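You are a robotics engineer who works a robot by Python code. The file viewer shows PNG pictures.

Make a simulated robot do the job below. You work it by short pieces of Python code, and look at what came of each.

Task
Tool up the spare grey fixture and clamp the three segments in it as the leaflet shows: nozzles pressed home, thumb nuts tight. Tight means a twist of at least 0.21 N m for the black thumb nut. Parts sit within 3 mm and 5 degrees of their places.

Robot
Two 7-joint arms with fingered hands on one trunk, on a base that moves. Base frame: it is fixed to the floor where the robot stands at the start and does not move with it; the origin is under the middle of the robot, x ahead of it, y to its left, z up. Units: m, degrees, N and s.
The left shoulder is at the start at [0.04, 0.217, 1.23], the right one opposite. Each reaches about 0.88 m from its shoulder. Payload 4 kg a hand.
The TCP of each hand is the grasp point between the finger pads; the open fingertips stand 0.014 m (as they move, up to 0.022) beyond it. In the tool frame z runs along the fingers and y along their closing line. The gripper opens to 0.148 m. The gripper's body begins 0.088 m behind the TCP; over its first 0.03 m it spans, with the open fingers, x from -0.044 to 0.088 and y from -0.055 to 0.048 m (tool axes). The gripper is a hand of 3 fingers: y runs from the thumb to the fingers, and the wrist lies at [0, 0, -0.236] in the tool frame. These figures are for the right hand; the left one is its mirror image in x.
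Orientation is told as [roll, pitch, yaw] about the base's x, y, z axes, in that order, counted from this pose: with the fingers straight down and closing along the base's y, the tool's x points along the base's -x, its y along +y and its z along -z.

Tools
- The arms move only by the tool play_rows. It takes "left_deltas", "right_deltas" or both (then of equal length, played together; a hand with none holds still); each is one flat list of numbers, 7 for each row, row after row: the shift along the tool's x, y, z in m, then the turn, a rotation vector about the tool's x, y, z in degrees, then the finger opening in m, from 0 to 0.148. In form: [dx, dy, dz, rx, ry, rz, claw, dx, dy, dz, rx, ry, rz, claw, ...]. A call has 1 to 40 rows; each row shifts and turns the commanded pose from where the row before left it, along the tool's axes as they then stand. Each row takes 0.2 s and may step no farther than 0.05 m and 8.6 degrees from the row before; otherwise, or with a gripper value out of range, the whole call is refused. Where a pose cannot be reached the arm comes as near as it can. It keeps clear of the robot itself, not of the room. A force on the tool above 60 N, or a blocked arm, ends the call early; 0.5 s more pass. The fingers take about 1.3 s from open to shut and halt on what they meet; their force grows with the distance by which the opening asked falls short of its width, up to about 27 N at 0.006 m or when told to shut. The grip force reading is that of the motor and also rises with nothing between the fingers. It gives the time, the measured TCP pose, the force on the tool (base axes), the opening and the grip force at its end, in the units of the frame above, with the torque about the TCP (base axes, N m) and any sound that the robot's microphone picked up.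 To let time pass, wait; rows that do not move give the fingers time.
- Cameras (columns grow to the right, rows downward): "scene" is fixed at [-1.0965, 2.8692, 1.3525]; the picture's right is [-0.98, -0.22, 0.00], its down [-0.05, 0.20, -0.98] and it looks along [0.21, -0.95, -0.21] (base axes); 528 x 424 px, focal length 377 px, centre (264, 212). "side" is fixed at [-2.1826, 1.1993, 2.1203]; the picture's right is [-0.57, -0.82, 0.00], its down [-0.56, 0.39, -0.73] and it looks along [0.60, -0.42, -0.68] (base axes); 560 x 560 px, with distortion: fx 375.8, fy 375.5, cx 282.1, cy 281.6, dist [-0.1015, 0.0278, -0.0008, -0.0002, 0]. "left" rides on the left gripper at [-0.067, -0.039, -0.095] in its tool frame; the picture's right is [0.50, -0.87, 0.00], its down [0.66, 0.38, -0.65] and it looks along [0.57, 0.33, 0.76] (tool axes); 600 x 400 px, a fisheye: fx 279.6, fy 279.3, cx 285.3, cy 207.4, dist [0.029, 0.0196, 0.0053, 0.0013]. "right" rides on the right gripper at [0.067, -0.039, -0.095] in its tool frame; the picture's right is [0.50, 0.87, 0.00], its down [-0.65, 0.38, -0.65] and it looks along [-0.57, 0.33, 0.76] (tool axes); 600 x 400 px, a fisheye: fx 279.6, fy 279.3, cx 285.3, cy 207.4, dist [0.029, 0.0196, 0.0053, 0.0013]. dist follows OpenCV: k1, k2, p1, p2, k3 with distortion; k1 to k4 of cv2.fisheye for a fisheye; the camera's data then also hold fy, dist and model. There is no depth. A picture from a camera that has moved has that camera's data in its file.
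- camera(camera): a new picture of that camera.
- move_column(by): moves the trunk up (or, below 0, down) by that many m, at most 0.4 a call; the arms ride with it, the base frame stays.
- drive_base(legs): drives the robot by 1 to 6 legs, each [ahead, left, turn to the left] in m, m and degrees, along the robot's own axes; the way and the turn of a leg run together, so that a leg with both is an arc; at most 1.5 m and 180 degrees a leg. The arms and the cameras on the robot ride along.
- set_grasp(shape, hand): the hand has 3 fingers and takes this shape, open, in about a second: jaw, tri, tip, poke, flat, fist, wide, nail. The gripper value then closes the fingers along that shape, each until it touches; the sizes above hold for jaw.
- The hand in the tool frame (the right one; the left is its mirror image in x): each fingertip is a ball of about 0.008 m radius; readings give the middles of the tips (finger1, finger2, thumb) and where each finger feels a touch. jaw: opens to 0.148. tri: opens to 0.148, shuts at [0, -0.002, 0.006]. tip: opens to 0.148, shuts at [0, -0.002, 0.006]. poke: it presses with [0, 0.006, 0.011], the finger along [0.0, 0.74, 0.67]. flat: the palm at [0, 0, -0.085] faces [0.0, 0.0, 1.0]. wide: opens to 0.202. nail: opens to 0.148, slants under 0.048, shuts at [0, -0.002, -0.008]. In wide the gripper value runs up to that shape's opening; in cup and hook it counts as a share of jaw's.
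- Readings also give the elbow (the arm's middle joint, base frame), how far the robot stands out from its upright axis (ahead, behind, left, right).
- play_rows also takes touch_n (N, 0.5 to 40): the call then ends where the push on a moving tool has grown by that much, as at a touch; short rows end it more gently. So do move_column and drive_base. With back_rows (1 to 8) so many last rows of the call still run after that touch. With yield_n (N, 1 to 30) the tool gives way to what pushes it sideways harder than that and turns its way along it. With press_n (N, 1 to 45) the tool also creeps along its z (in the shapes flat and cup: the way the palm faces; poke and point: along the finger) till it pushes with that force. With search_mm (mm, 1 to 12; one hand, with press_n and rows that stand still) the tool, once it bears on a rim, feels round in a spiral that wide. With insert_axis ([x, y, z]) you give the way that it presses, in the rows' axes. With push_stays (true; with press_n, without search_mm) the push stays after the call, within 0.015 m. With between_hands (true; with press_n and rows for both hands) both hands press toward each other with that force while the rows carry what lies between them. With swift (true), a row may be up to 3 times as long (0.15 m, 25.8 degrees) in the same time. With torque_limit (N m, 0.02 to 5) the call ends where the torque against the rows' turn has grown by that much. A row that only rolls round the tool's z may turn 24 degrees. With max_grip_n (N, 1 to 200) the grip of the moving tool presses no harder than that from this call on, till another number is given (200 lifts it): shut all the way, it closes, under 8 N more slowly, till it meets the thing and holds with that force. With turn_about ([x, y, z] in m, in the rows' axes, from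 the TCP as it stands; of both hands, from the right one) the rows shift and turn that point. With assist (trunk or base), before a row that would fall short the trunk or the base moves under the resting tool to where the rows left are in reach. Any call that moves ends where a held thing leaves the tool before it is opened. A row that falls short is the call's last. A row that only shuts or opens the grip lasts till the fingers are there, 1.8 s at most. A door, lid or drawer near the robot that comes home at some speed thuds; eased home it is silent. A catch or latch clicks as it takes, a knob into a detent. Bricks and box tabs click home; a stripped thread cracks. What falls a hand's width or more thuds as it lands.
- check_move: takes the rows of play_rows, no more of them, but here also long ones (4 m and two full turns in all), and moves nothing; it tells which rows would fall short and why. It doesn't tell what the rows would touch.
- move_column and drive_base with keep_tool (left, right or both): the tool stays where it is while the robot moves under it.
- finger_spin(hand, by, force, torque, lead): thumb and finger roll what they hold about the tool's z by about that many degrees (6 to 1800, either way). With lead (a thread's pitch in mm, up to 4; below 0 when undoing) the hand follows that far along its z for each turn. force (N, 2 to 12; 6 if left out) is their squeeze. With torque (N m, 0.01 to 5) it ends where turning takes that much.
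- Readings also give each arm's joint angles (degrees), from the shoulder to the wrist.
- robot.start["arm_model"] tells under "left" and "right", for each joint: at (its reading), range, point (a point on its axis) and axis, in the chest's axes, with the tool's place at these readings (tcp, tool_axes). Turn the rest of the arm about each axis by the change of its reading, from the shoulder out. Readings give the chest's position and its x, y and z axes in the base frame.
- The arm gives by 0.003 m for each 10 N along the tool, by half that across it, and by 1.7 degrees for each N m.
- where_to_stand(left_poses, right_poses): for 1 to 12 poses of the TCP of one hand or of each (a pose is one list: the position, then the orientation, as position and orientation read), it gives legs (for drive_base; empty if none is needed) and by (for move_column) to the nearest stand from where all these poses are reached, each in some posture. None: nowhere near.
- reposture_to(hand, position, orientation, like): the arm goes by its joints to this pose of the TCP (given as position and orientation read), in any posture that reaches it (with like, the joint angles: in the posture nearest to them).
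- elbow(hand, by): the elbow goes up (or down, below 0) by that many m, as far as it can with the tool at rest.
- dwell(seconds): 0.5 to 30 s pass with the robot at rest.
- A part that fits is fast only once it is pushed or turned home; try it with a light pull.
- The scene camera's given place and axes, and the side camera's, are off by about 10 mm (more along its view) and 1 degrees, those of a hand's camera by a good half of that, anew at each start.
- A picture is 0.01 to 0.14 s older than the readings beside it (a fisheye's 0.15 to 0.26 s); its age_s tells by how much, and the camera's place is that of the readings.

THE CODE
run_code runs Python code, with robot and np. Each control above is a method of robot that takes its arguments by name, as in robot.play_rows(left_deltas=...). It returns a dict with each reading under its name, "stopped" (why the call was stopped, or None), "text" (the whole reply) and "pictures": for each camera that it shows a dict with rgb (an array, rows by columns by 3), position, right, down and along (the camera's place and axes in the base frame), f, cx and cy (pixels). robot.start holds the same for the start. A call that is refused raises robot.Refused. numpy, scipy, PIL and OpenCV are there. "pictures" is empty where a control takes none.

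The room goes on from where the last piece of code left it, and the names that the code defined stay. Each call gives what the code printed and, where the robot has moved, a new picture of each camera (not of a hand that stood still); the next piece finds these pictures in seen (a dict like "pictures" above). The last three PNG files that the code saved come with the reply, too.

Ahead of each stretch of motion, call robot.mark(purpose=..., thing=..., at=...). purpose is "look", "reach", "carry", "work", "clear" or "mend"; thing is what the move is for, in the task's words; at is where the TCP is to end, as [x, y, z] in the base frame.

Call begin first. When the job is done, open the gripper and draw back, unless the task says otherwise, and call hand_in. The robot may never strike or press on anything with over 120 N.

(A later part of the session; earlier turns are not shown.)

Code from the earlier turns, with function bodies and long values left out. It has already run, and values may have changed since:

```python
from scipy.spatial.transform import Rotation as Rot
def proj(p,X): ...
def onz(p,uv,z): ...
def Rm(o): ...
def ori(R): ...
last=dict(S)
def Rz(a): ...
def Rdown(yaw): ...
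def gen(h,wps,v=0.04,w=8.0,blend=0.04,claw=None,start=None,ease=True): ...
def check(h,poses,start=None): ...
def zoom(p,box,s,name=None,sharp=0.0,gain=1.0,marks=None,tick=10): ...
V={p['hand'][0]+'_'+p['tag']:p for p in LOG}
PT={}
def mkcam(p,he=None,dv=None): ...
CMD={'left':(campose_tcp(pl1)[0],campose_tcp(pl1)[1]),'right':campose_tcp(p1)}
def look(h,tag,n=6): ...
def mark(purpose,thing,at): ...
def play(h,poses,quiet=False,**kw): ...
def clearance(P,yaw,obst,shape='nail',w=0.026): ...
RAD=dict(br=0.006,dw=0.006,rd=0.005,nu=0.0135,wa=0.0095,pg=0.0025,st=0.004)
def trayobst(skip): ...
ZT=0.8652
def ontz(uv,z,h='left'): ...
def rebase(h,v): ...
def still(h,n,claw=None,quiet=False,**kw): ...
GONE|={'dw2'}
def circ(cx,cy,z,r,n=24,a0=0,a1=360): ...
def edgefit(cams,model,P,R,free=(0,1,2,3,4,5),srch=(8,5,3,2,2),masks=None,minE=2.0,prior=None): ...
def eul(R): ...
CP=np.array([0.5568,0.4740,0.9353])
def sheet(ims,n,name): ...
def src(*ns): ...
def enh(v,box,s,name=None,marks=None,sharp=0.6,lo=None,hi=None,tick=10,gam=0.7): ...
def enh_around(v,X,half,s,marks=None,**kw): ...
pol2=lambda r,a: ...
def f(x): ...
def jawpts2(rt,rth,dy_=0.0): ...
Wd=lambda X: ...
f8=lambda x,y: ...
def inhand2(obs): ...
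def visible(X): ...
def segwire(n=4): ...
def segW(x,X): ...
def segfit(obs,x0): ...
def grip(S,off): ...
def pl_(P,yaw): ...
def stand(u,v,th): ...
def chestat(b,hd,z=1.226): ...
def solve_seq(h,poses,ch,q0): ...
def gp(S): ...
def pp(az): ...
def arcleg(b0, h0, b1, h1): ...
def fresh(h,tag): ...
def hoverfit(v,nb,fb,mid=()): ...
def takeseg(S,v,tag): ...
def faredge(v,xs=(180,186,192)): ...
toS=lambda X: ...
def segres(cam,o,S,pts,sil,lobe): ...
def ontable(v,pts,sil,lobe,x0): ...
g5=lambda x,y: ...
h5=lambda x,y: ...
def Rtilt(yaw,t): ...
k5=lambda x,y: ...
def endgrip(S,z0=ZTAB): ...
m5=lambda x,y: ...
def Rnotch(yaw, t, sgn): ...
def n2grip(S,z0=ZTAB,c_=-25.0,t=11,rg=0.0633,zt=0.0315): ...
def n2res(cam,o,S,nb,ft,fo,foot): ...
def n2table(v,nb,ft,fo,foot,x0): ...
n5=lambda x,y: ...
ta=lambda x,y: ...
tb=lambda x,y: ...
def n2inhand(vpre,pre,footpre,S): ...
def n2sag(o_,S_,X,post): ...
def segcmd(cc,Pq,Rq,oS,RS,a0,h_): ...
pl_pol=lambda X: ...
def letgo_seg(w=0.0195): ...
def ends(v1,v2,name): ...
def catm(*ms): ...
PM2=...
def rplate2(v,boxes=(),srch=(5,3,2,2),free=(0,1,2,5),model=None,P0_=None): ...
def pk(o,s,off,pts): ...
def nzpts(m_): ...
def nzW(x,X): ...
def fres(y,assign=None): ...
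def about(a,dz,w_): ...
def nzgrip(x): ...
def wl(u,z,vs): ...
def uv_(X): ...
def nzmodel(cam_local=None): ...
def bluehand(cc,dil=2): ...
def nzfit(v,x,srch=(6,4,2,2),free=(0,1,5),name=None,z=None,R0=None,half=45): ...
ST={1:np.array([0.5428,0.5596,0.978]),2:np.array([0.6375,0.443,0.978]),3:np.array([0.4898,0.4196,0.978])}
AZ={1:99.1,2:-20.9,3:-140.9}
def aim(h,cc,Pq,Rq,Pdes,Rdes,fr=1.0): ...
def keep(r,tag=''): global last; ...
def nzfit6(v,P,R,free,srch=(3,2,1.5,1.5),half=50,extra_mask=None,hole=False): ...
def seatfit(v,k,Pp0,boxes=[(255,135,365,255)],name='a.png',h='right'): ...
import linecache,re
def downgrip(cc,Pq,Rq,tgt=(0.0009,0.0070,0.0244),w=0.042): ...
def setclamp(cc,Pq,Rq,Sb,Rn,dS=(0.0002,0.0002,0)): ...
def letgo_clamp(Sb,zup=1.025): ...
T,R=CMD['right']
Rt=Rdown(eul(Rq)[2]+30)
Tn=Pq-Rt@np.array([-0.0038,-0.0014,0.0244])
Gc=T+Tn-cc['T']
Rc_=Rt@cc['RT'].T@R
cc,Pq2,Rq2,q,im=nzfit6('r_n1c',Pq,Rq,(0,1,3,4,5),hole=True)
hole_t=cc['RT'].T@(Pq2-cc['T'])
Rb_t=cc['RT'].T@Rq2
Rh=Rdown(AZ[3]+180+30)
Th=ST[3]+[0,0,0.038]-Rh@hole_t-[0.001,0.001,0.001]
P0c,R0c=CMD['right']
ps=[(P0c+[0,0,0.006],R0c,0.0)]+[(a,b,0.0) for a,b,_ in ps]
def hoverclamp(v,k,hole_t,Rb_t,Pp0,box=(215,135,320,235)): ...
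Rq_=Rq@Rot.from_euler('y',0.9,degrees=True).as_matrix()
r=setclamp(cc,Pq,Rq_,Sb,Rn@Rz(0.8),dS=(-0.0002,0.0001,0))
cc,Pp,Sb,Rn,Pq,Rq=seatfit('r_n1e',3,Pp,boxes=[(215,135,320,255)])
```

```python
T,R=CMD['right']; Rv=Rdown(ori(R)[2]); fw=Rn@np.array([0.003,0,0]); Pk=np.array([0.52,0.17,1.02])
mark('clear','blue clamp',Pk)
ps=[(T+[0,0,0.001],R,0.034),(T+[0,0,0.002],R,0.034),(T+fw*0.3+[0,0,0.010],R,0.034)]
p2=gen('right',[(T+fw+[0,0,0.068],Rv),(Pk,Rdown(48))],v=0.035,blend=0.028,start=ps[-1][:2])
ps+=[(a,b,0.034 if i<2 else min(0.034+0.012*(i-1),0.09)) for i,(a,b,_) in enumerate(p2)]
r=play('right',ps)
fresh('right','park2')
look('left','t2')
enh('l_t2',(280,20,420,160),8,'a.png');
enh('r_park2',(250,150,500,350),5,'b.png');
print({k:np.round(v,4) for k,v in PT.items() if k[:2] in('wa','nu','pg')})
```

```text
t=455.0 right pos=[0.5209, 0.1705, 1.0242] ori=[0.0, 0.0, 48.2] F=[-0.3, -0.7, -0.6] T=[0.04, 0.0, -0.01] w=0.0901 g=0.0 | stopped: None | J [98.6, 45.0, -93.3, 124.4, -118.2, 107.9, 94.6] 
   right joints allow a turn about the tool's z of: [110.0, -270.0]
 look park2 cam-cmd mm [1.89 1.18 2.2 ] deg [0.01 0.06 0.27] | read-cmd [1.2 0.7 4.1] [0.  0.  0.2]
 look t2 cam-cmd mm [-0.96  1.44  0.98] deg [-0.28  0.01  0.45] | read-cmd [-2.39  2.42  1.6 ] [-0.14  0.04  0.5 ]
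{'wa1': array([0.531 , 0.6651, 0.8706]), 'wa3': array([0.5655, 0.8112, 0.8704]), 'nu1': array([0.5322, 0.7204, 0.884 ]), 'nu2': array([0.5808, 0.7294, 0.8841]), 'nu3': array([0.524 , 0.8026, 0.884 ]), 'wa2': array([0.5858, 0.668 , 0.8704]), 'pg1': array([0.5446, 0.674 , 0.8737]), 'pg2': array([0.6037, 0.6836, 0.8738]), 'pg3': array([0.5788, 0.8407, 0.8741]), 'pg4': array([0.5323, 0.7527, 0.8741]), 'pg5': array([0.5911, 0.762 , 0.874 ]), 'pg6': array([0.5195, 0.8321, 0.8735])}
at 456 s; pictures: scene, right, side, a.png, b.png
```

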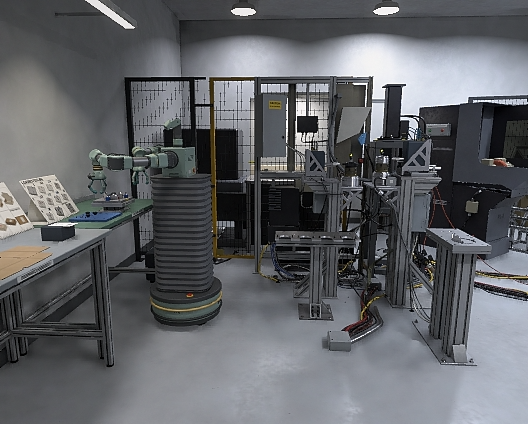

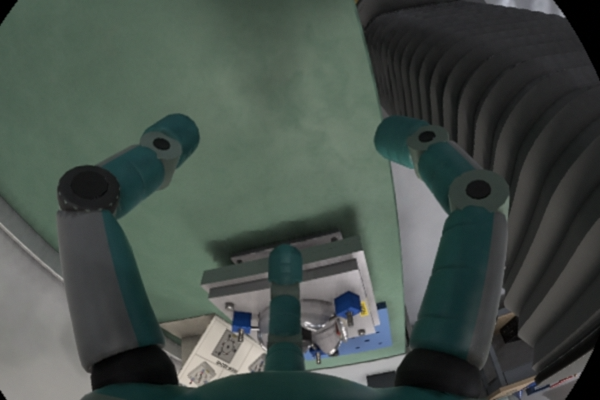

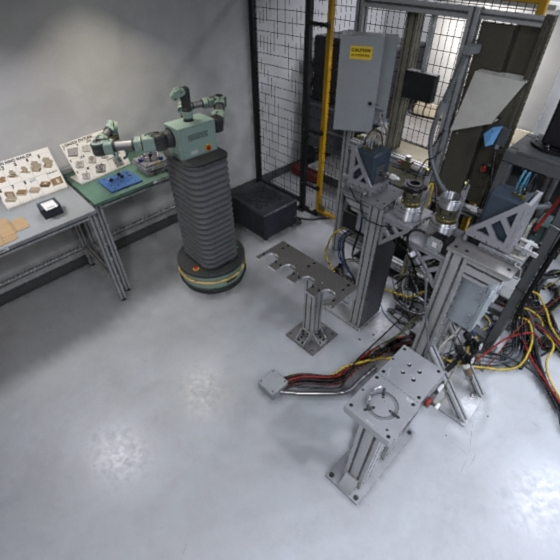

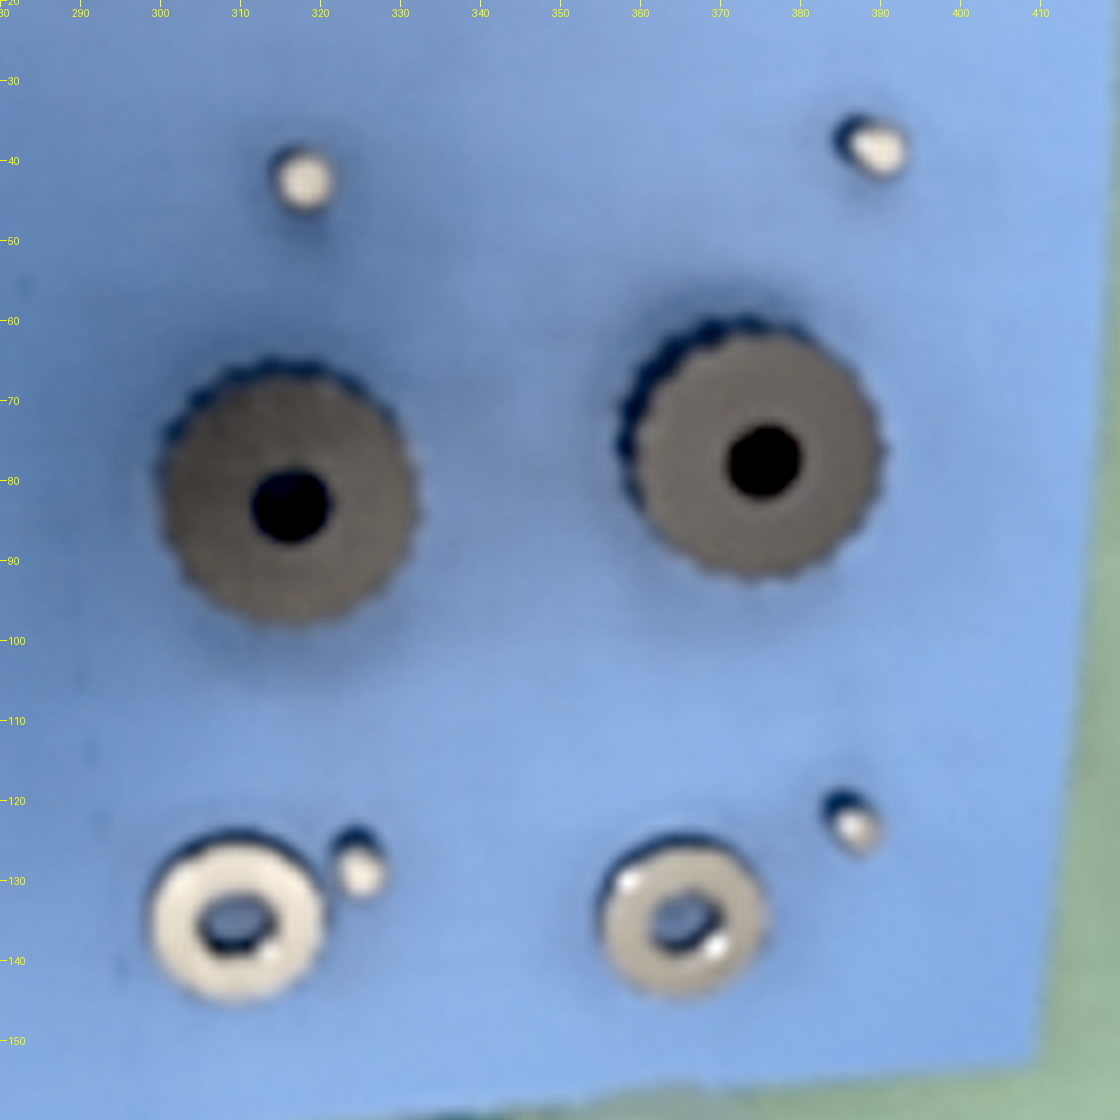

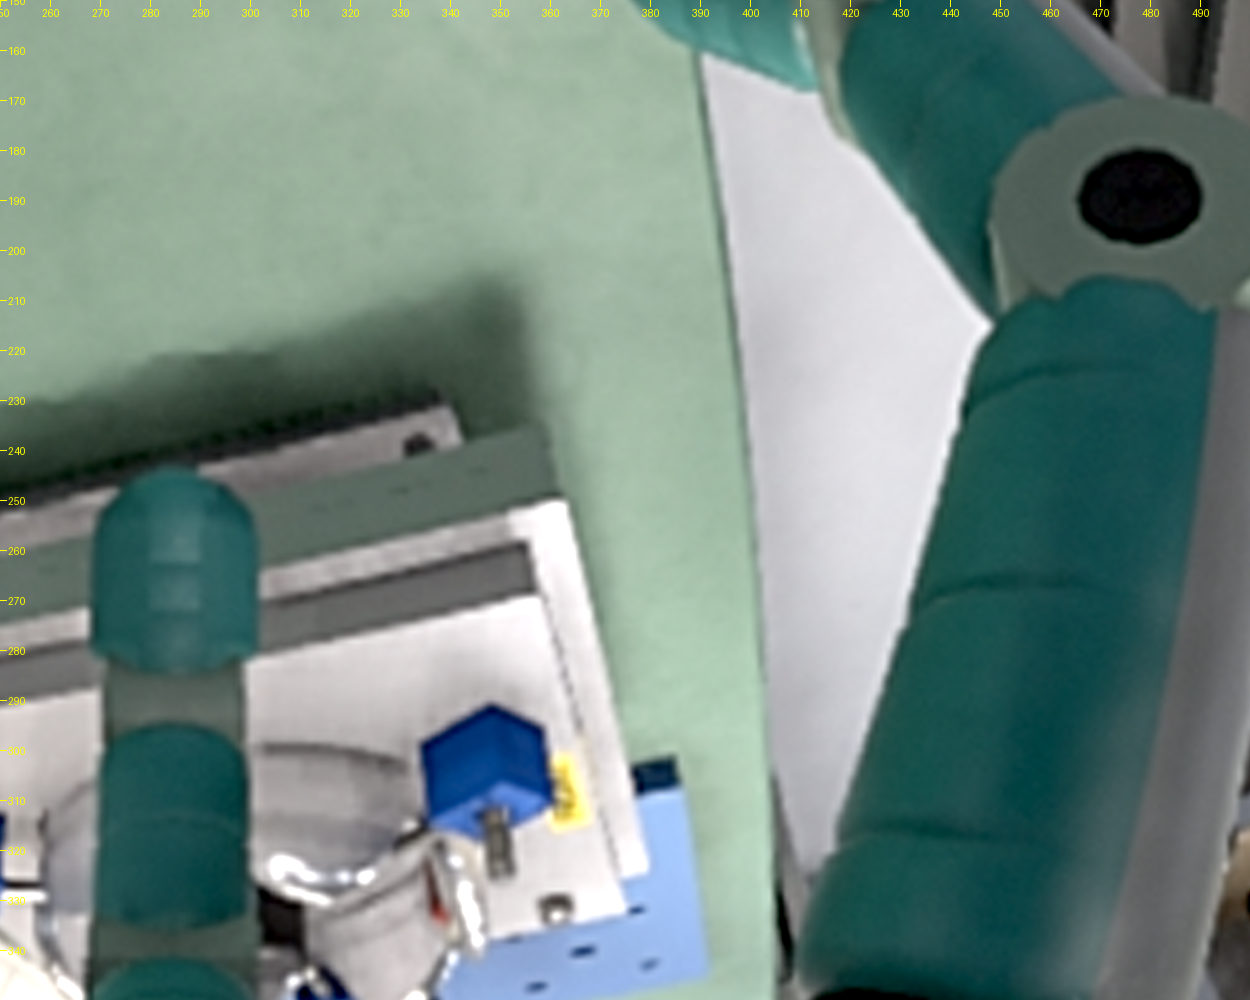

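```python
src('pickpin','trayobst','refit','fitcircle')
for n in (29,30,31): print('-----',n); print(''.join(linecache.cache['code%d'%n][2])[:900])
def cfit(v,X,radii,free=(0,1),srch=(4,3,2,1.5),mask=True):
    c_=mkcam(V[v]); M=catm(*[circ(0,0,z,r_,40) for r_,z in radii])
    P,R,q=edgefit([c_],M,np.array(X,float),np.eye(3),free=free,srch=srch,masks=[bluehand(c_)] if mask else None)
    return c_,P,q
for k in('wa1','wa2'):
    for ro in(0.009,0.0095,0.010,0.0105):
        c_,P,q=cfit('l_t2',PT[k]+[0.002,0,-0.0008],[(ro,0),(0.0046,0)]); print(k,ro,np.round(P,4),q)
```

```text
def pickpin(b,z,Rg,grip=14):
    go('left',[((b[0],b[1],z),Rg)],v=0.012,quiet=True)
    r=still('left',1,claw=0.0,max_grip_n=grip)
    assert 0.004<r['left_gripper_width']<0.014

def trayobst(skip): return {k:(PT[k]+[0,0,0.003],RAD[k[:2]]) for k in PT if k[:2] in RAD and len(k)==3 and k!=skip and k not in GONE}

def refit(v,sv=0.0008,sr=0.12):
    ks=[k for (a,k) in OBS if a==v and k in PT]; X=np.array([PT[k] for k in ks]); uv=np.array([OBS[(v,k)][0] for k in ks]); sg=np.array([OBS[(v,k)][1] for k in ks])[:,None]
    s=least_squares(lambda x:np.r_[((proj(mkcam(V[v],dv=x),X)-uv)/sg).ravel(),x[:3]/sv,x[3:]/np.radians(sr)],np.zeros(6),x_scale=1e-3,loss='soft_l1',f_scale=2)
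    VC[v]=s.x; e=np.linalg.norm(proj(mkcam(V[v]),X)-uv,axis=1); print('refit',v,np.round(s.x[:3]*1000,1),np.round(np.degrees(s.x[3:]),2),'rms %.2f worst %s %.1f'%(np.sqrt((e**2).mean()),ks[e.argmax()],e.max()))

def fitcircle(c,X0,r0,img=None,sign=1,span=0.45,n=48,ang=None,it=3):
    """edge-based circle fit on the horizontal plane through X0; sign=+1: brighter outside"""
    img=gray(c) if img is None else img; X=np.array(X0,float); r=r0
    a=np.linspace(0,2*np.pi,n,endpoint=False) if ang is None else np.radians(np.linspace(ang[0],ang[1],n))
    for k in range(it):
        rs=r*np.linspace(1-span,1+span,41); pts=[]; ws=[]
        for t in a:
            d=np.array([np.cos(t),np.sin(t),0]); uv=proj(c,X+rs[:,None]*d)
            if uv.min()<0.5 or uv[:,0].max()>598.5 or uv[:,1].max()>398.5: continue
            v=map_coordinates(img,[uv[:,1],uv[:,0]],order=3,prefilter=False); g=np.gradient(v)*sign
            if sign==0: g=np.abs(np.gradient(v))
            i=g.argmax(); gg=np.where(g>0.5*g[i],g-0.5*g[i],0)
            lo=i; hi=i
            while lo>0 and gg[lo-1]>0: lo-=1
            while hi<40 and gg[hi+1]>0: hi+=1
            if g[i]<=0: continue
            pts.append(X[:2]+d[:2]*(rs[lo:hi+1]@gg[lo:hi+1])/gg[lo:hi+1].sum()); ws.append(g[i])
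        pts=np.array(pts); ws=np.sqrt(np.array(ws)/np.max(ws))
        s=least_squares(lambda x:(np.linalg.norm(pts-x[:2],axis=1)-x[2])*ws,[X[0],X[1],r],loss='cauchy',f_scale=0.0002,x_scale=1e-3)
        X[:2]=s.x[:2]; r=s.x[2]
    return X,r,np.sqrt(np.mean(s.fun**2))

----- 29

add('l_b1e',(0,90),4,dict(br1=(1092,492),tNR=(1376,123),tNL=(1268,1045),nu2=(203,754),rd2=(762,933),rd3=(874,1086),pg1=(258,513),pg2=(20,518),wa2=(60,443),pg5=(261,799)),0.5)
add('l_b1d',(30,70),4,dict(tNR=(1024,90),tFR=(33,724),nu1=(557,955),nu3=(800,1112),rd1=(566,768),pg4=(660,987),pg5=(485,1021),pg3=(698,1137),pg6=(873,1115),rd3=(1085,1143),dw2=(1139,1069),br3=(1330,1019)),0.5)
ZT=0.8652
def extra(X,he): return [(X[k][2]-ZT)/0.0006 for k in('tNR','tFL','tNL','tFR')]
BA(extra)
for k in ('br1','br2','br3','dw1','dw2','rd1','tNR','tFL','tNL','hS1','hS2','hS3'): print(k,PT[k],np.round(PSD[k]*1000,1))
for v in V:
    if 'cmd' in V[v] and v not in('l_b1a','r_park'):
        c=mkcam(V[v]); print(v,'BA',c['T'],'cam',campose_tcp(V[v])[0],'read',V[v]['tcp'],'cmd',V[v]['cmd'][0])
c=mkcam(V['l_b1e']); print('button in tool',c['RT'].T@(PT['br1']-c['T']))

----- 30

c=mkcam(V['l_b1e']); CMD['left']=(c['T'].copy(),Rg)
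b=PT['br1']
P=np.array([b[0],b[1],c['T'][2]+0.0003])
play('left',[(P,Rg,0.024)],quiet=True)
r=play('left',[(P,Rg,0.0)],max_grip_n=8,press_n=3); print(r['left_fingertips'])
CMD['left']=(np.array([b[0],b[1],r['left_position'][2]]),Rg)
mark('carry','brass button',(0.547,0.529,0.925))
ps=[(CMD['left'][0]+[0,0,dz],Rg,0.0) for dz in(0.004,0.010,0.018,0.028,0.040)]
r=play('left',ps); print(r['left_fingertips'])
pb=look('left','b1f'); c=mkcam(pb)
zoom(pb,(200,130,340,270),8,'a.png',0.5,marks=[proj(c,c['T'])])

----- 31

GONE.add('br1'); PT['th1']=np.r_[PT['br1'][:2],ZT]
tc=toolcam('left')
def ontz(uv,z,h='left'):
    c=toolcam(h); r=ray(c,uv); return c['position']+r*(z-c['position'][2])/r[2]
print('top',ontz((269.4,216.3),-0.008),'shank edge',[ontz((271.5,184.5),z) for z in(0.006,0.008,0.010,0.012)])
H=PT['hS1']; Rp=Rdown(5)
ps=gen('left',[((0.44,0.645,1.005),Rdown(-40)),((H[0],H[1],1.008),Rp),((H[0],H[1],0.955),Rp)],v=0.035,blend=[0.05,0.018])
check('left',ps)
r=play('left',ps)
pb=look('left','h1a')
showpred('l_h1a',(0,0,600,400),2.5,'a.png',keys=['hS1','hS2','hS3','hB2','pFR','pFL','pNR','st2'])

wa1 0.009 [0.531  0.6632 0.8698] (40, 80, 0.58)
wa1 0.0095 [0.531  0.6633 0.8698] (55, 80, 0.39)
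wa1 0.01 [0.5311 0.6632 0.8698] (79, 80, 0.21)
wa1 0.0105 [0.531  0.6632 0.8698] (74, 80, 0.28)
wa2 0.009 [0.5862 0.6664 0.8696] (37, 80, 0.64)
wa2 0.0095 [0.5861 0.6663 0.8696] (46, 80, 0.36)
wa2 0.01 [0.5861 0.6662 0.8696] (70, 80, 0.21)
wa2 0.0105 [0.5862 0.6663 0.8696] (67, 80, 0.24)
at 456 s; pictures: none, as the robot has not moved
```

```python
print(RAD,GONE)
SH=np.array([0.0002,-0.0018,0])
for k in('wa2','wa3','wa1'):
    ob_=trayobst(k)
    if k=='wa1': ob_.pop('wa2')
    ob_={a:(b[0]-[0,0,0.003],b[1]) for a,b in ob_.items()}
    for offs,w in(((0,0),0.030),)+((((0,-0.005),0.034),((-0.002,-0.004),0.033)) if k=='wa1' else ()):
        P=np.r_[PT[k][:2]+offs,ZT]
        print(k,offs,' '.join('%d:%.0f'%(y,1000*min(clearance(P,y,ob_,'nail',ww)[0] for ww in(w,0.017))) for y in range(70,130,4)))
```

```text
{'br': 0.006, 'dw': 0.006, 'rd': 0.005, 'nu': 0.0135, 'wa': 0.0095, 'pg': 0.0025, 'st': 0.004} {'br1', 'dw1b', 'br3', 'dw2', 'rd2', 'dw1', 'rd1', 'br2', 'rd3'}
wa2 (0, 0) 70:-6 74:-5 78:-3 82:-1 86:2 90:4 94:3 98:1 102:0 106:-1 110:-3 114:-5 118:-6 122:-8 126:-9
wa3 (0, 0) 70:-2 74:0 78:3 82:5 86:7 90:9 94:11 98:13 102:10 106:7 110:4 114:2 118:0 122:-1 126:-1
wa1 (0, 0) 70:-9 74:-6 78:-3 82:-0 86:-1 90:-2 94:-3 98:-4 102:-5 106:-7 110:-8 114:-9 118:-9 122:-9 126:-9
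wa1 (0, -0.005) 70:-6 74:-3 78:-1 82:2 86:4 90:3 94:2 98:0 102:-1 106:-2 110:-3 114:-4 118:-6 122:-7 126:-8
wa1 (-0.002, -0.004) 70:-5 74:-3 78:0 82:4 86:3 90:1 94:0 98:-1 102:-2 106:-3 110:-5 114:-6 118:-7 122:-9 126:-9
at 456 s; pictures: none, as the robot has not moved
```

```python
c_=rebase('left','l_t2'); T,R=CMD['left']; R=Rm(last['left_orientation']); CMD['left']=(T,R)
W2=np.array([0.5861,0.6662,ZT]); Rg=Rdown(91)
mark('reach','washer',W2+[0,0,0.002])
ps=gen('left',[(W2+[-0.005,0.002,0.075],Rdown(96)),(W2+[0,0,0.028],Rg)],v=0.03,blend=0.04,start=CMD['left'])
r=play('left',[(a,b,0.030) for a,b,_ in ps])
fresh('left','w2a')
def wfit(v,X,name='a.png',half=45,radii=((0.010,0),(0.0046,0)),srch=(6,4,2,1.5),free=(0,1)):
    c_,P,q=cfit(v,X,radii,srch=srch,free=free)
    M=catm(*[circ(0,0,z,r_,24) for r_,z in radii])
    im,o=enh_around(v,P,half,700/2/half,marks=np.r_[M[0]+P,[c_['T']]]); im.save(name)
    print(v,np.round(P,4),q,'in tool',np.round(c_['RT'].T@(P-c_['T'])*1000,1))
    return c_,P
c_,P=wfit('l_w2a',W2+[0,0,0.0044])
```

```text
t=458.2 left pos=[0.5861, 0.6679, 0.8931] ori=[0.2, 0.3, 91.1] F=[-0.2, -0.1, -0.2] T=[-0.01, 0.01, -0.01] w=0.0290 g=0.0 | stopped: None | J [78.2, 46.1, -87.7, 87.5, -128.7, 100.2, 3.8] 
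   left joints allow a turn about the tool's z of: [180.0, -190.0]
 look w2a cam-cmd mm [-0.42  3.92  0.83] deg [-0.3   0.12  0.17] | read-cmd [0.  1.9 0. ] [-0.3   0.19  0.1 ]
l_w2a [0.5856 0.6685 0.8696] (34, 77, 0.85) in tool [ 0.4  0.2 24. ]
at 459 s; pictures: scene, left, side, a.png
```

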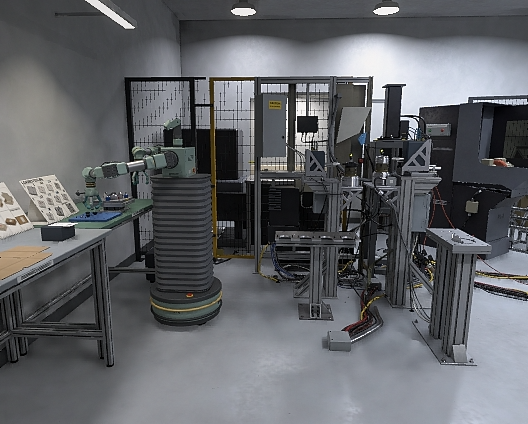

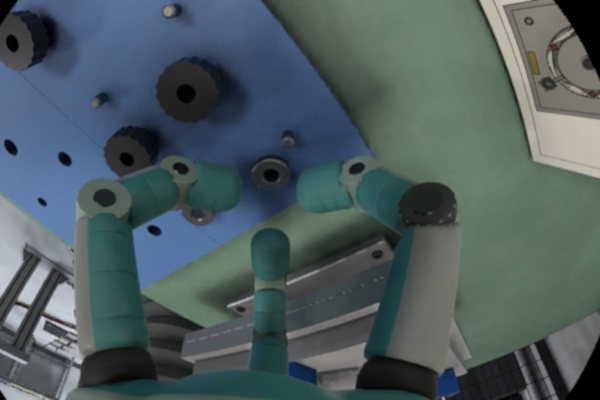

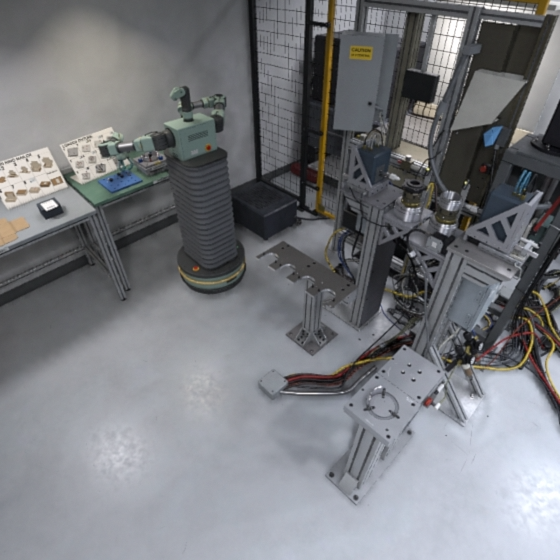

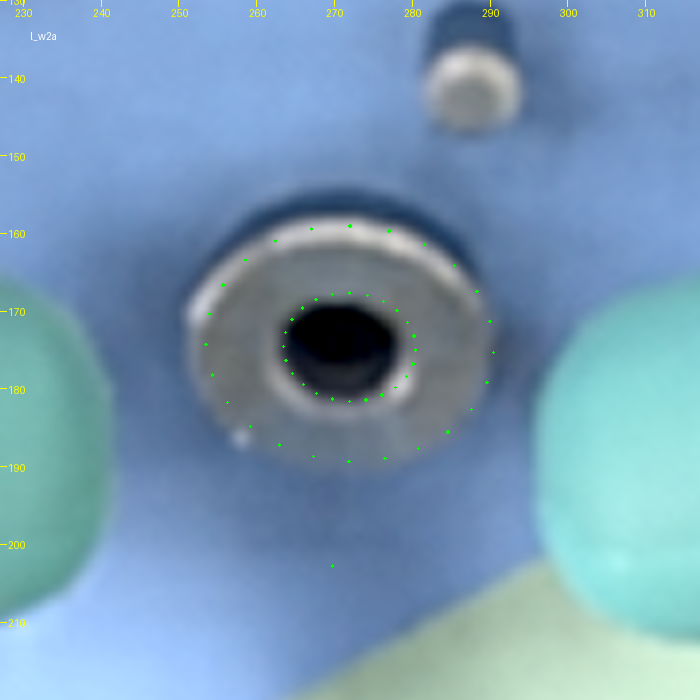

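```python
def pickflat(c_,P,w,thing,grip=6,offs=(0,0),zs=ZT,lift=(0.004,0.012,0.020,0.030)):
    T,R=CMD['left']; G=np.r_[P[:2]+offs,zs+0.003]; Gc=T+G-c_['T']
    mark('reach',thing,(G[0],G[1],zs))
    ps=gen('left',[(Gc+[0,0,0.012],R),(Gc,R)],v=0.009,blend=0.006,start=CMD['left'])
    r=play('left',[(a,b,w) for a,b,_ in ps],quiet=True); print('F',r['left_wrist_force'],r.get('left_touch'))
    z0=r['left_position'][2]
    r=still('left',3,claw=w,press_n=3); print('sank',z0-r['left_position'][2],r['left_fingertips'])
    r=still('left',1,claw=0.0,max_grip_n=grip,press_n=3); print(r['left_fingertips'])
    zc=Gc[2]-(z0-r['left_position'][2])
    CMD['left']=(np.r_[Gc[:2],zc-0.0015],R)
    return np.r_[Gc[:2],zc]
Pn=P+c_['RT']@np.array([-0.0003,0.0005,0])
Gc=pickflat(c_,Pn,0.030,'washer')
R=CMD['left'][1]
mark('carry','washer',(ST[2][0],ST[2][1],0.96))
r=play('left',[(Gc+[0,0,z],R,0.0) for z in(0.004,0.012,0.020,0.030)]); print(r['left_fingertips'])
fresh('left','w2b')
c_=mkcam(V['l_w2b'])
c_,P=wfit('l_w2b',c_['T']+c_['RT']@[0,0,-0.004],radii=((0.0105,0),(0.0043,0)),half=50)
```

```text
F [0.6, 0.2, -0.3] None
t=460.9 left pos=[0.5851, 0.6676, 0.8668] ori=[0.1, 0.3, 91.2] F=[-0.4, 0.2, 2.5] T=[0.05, 0.02, -0.03] w=0.0292 g=0.0 | stopped: None | J [75.0, 45.4, -87.6, 86.0, -129.3, 97.0, 4.7] 
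   left_mean force: [-0.26, 0.05, 0.78] 
   left_touch: [[-0.0167, 0.0084, 0.0], [0.0168, 0.008, -0.0004], [-0.0001, -0.0227, -0.0001]] 
   left joints allow a turn about the tool's z of: [180.0, -190.0]
sank 0.00029999999999996696 [[-0.0188, 0.0112, -0.0076], [0.0204, 0.0122, -0.008], [-0.0001, -0.0228, -0.008]]
t=461.7 left pos=[0.5847, 0.6671, 0.8669] ori=[0.1, 0.2, 91.1] F=[0.2, -1.5, 2.0] T=[0.0, 0.03, 0.02] w=0.0181 g=6.6 | stopped: None | J [75.0, 45.5, -87.6, 86.2, -129.3, 97.0, 4.8] 
   left_touch: [[-0.0111, 0.0056, -0.0048], [0.0098, 0.0065, -0.0034], [-0.0002, -0.0118, -0.0068]] 
   left joints allow a turn about the tool's z of: [180.0, -190.0]
[[-0.0152, 0.0081, -0.0083], [0.0141, 0.0082, -0.0075], [0.0001, -0.0166, -0.008]]
t=463.1 left pos=[0.5855, 0.6675, 0.8952] ori=[0.2, 0.2, 91.1] F=[-0.3, 0.9, -0.3] T=[0.0, -0.02, 0.03] w=0.0171 g=5.3 | stopped: None | J [78.5, 46.3, -87.8, 88.1, -128.6, 100.4, 4.1] 
   left_touch: [[-0.0088, 0.005, -0.0022], [0.0093, 0.0047, -0.0023], [0.0, -0.0117, -0.0014]] 
   left joints allow a turn about the tool's z of: [180.0, -190.0]
[[-0.0141, 0.0072, -0.0088], [0.0135, 0.0086, -0.0093], [0.0003, -0.016, -0.0087]]
 look w2b cam-cmd mm [-0.6   1.21 -2.04] deg [-0.22  0.12  0.19] | read-cmd [ 0.2   1.67 -2.18] [-0.2  0.2  0.1]
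l_w2b [0.5857 0.6683 0.9004] (21, 36, 0.51) in tool [-1.5 -0.5 -4. ]
at 464 s; pictures: scene, left, side, a.png
```

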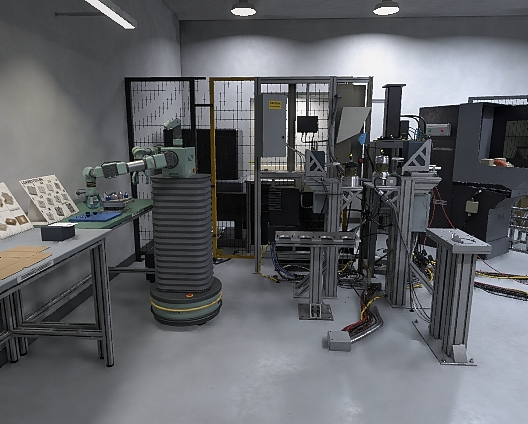

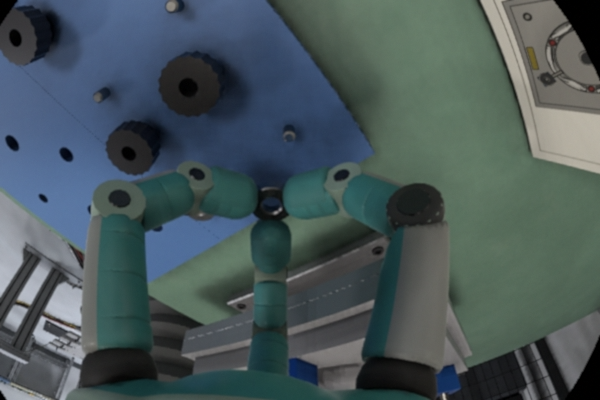

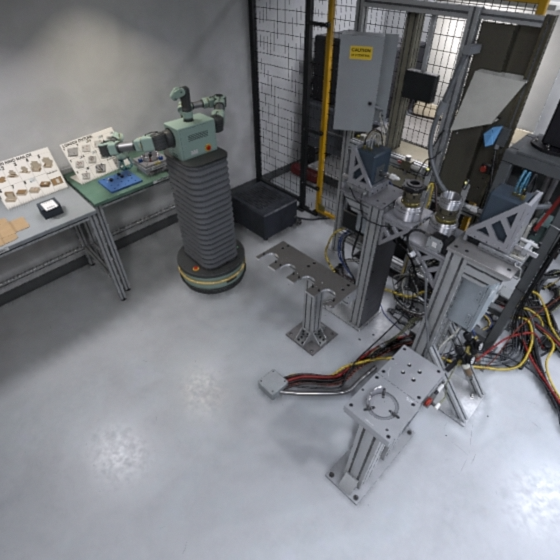

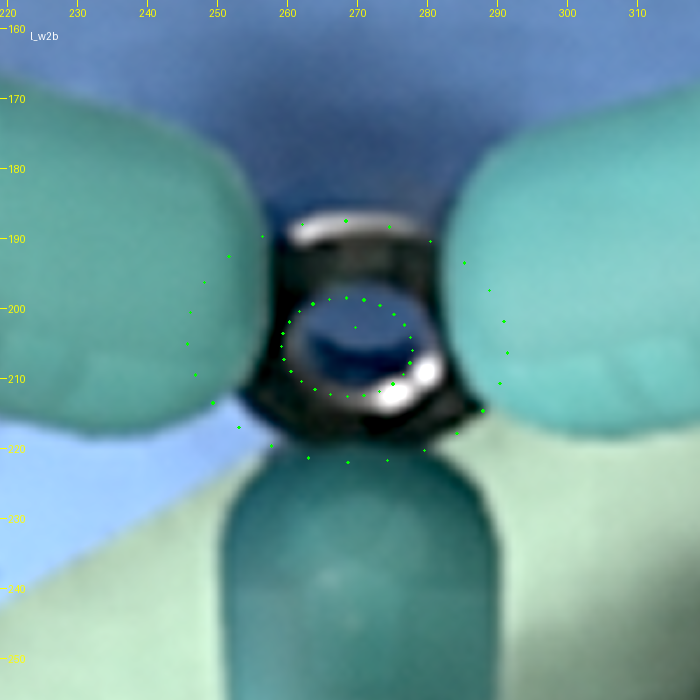

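```python
print([np.round(ontz((270.5,204.7),z)*1000,1) for z in(-0.002,-0.003,-0.004)])
rebase('left','l_w2b'); T,R=CMD['left']; Rp_=Rdown(129)
Th=np.r_[ST[2][:2],0.977+0.027]
ps=gen('left',[(np.r_[T[:2]+[0.002,-0.005],1.005],Rdown(105)),(np.array([0.615,0.55,1.02]),Rdown(118)),(Th,Rp_)],v=0.035,blend=[0.05,0.05],start=CMD['left'])
for p in ps: print(np.round(p[0],4),np.round(ori(p[1]),1))
_c=check('left',ps+[(Th-[0,0,0.045],Rp_,0)],start=CMD['left'])
```

```text
[array([-0.2, -0.7, -2. ]), array([-1. , -1.2, -3. ]), array([-1.7, -1.6, -4. ])]
[0.5855 0.666  0.9123] [ 0.   0.  93.1]
[0.5861 0.6645 0.9443] [ 0.   0.  97.2]
[0.5873 0.6605 0.9758] [  0.    0.  101.5]
[0.5919 0.6425 1.0011] [  0.    0.  106.5]
[0.5992 0.6135 1.0115] [  0.    0.  110.6]
[0.6068 0.5827 1.0153] [  0.    0.  114.2]
[0.6142 0.5516 1.0166] [  0.    0.  117.8]
[0.6211 0.5204 1.0151] [  0.   0. 121.]
[0.6277 0.4894 1.0109] [  0.    0.  124.2]
[0.6342 0.4585 1.0063] [  0.    0.  127.4]
[0.6375 0.443  1.004 ] [  0.   0. 129.]
every row is in reach
left fingertips at the last pose, as now bent (base frame): [[0.623, 0.45, 0.967], [0.639, 0.429, 0.967], [0.65, 0.454, 0.967]]
at 464 s; pictures: scene, side
```

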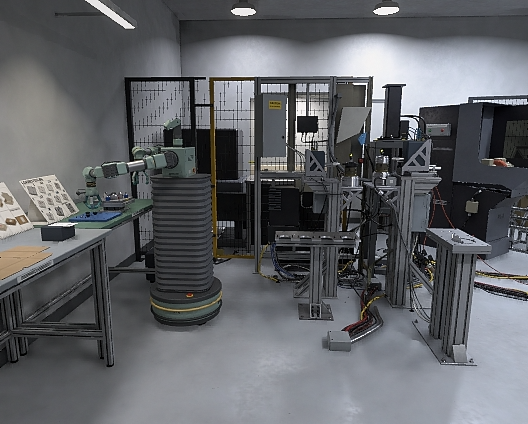

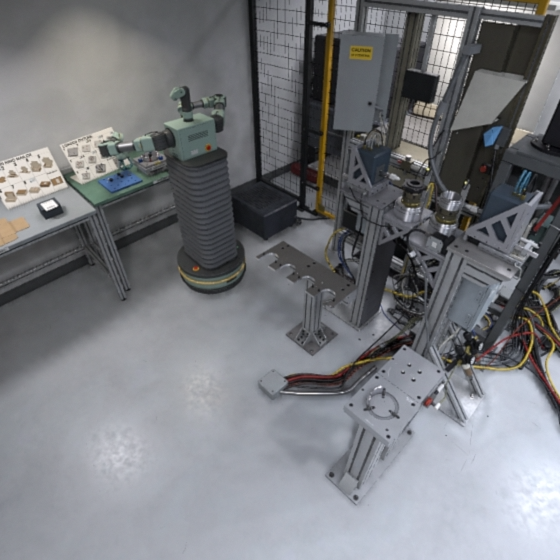

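```python
r=play('left',[(a,b,0.0) for a,b,_ in ps])
fresh('left','w2c')
def studview(v,k,box=(240,175,300,235),Pp0=None):
    c_,Pp,Rp=rplate2(v,boxes=[box],P0_=CP if Pp0 is None else Pp0,srch=(6,4,3,2,2))
    a={1:90,2:330,3:210}[k]; Sb=Pp+Rp@np.r_[pol2(0.0867,a),0]; St=Sb+[0,0,0.0418]
    print('stud top',np.round(St,4),'in tool',np.round(c_['RT'].T@(St-c_['T'])*1000,1),'px',np.round(proj(c_,St),1))
    mk=np.r_[circ(*St,0.003,12)[0],[St]]
    enh(v,(230,130,310,230),10,'a.png',marks=proj(c_,mk))
    zoom(V[v],(0,0,600,400),2,'b.png',0.5,1.3,marks=proj(c_,PM2[0]@Rp.T+Pp))
    return c_,Pp,Rp,St
c_,Pp,Rp,St=studview('l_w2c',2)
```

```text
t=467.0 left pos=[0.6382, 0.4438, 1.0019] ori=[0.2, 0.0, 128.5] F=[0.2, 0.9, 0.3] T=[-0.01, 0.0, 0.02] w=0.0171 g=5.4 | stopped: None | J [87.9, 17.9, -82.7, 80.3, -133.1, 118.2, 52.7] 
   left_touch: [[-0.0084, 0.0044, -0.0011], [0.0093, 0.0039, -0.0018], [0.0, -0.0109, -0.002]] 
   left joints allow a turn about the tool's z of: [230.0, -130.0]
 look w2c cam-cmd mm [-0.67  2.69 -1.15] deg [-0.2   0.12 -0.31] | read-cmd [ 0.7  0.8 -2.1] [-0.13  0.16 -0.5 ]
plate [ 0.7 -0.2  1.3] [0.  0.  8.9] (75, 135, 0.5)
stud top [0.6384 0.4426 0.9784] in tool [ 1.7  0.1 24.7] px [273.4 175.5]
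at 468 s; pictures: scene, left, side, a.png, b.png
```

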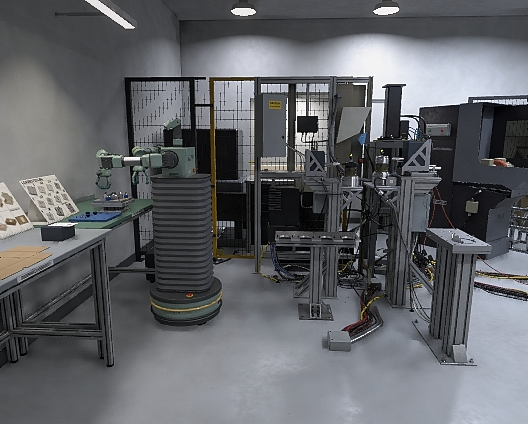

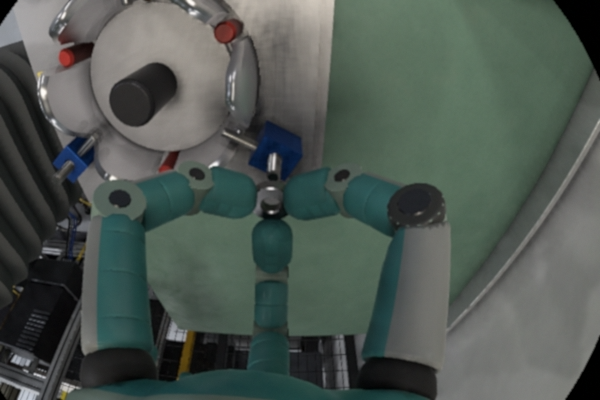

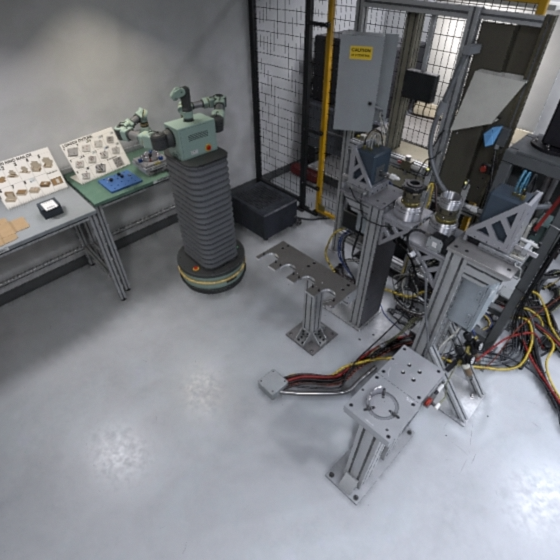

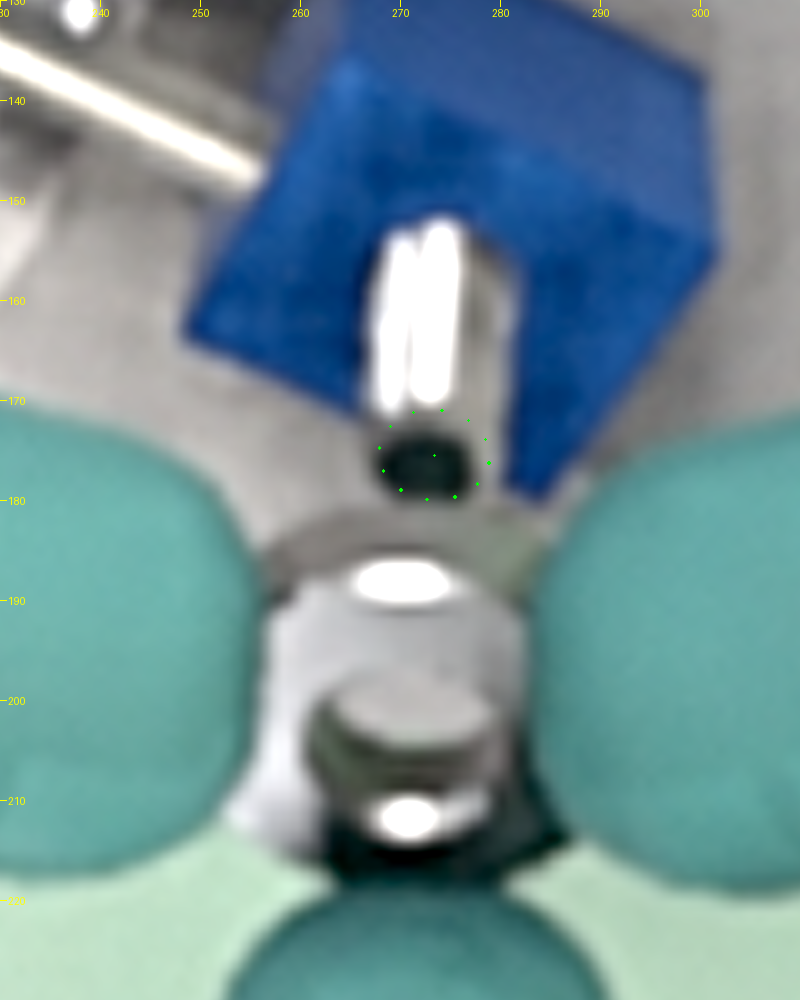

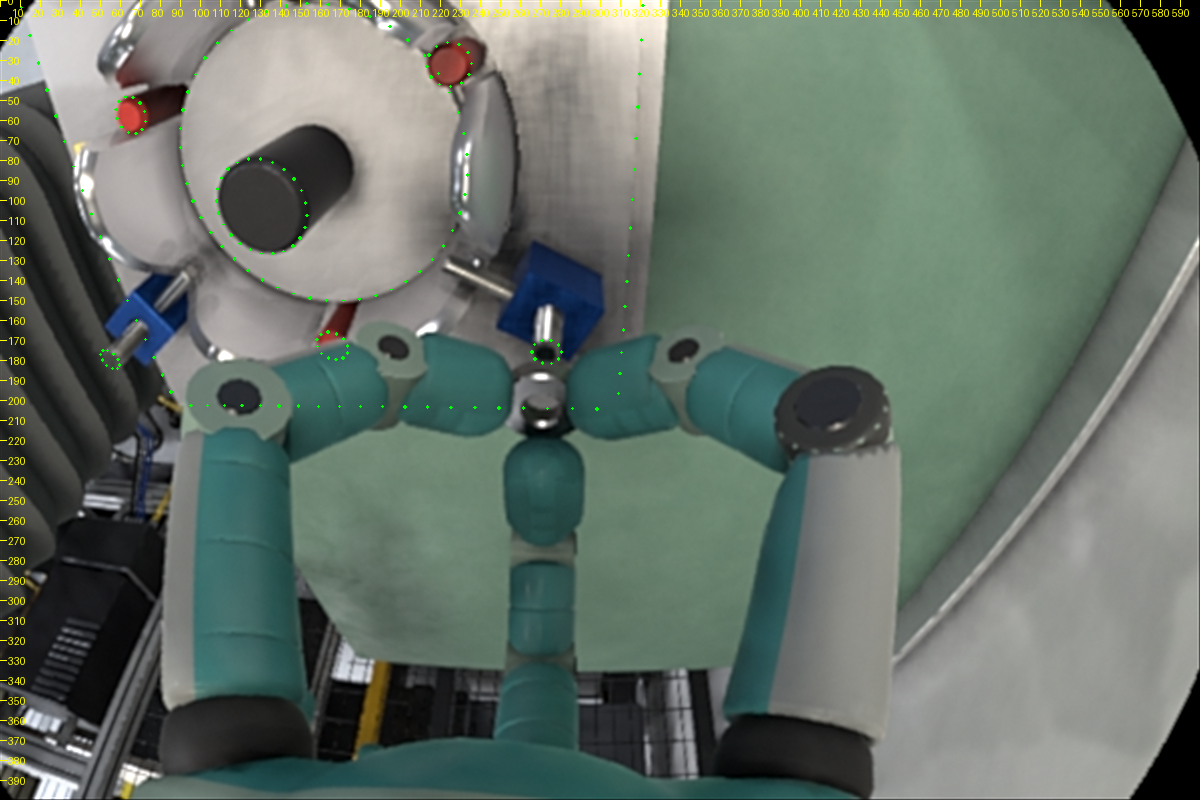

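```python
def threadon(c_,uv_stud,St,hole_t,zbot,ztarget,thing,touch=2.0,step=0.004,claw=0.0):
    S=onz(c_,np.array(uv_stud,float),St[2]); S[:2]=0.7*S[:2]+0.3*St[:2]
    H=c_['T']+c_['RT']@np.r_[hole_t[:2],zbot]; d=S-H; print('stud-hole mm',np.round(d*1000,1))
    T,R=CMD['left']; T1=T+d+[0,0,0.004]; T2=T+np.r_[d[:2],ztarget-H[2]]
    mark('carry',thing,T2)
    play('left',[(a,b,claw) for a,b,_ in gen('left',[(T1+[0,0,0.008],R),(T1,R)],v=0.010,blend=0.006,start=CMD['left'])],quiet=True)
    z1=last['left_position'][2]; n=int(np.ceil((T1[2]-T2[2])/step))
    r=play('left',[(T1+(T2-T1)*k/n,R,claw) for k in range(1,n+1)],touch_n=touch)
    dd=z1-r['left_position'][2]; print('sunk %.4f of %.4f'%(dd,T1[2]-T2[2]))
    CMD['left']=(T1-[0,0,dd] if r['stopped'] else T2,R)
    return r,dd
r,dd=threadon(c_,(272.5,176.4),St,np.array([-0.0003,-0.0006]),0.002,Pp[2]+0.0231-0.001,'washer')
fresh('left','w2d'); print(last['left_mean force'])
enh('l_w2d',(220,140,320,250),9,'a.png');
```

```text
stud-hole mm [  0.4  -2.5 -22.7]
t=470.5 left pos=[0.6375, 0.4417, 0.9641] ori=[0.1, -0.2, 129.0] F=[-0.2, -0.7, 1.5] T=[0.01, -0.01, -0.01] w=0.0170 g=5.5 | stopped: stopped in row 6 (left hand): the force on the tool changed by as much as was asked; the commanded pose now lies on the row's line, as far along as the tool got | J [82.9, 17.3, -81.9, 79.7, -136.5, 116.0, 53.9] 
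   left_touch: [[-0.0087, 0.005, -0.0019], [0.0097, 0.0043, -0.002], [-0.0004, -0.0105, -0.0014]] 
   left joints allow a turn about the tool's z of: [230.0, -130.0] 
   stopped in row 6 (left hand): the force on the tool changed by as much as was asked; the commanded pose now lies on the row's line, as far along as the tool got
sunk 0.0209 of 0.0237
 look w2d cam-cmd mm [-0.02  1.12 -0.74] deg [-0.15  0.17  0.04] | read-cmd [-0.55  1.17 -0.1 ] [0.01 0.14 0.  ]
[0.03, -0.13, 0.17]
at 471 s; pictures: scene, left, side, a.png
```

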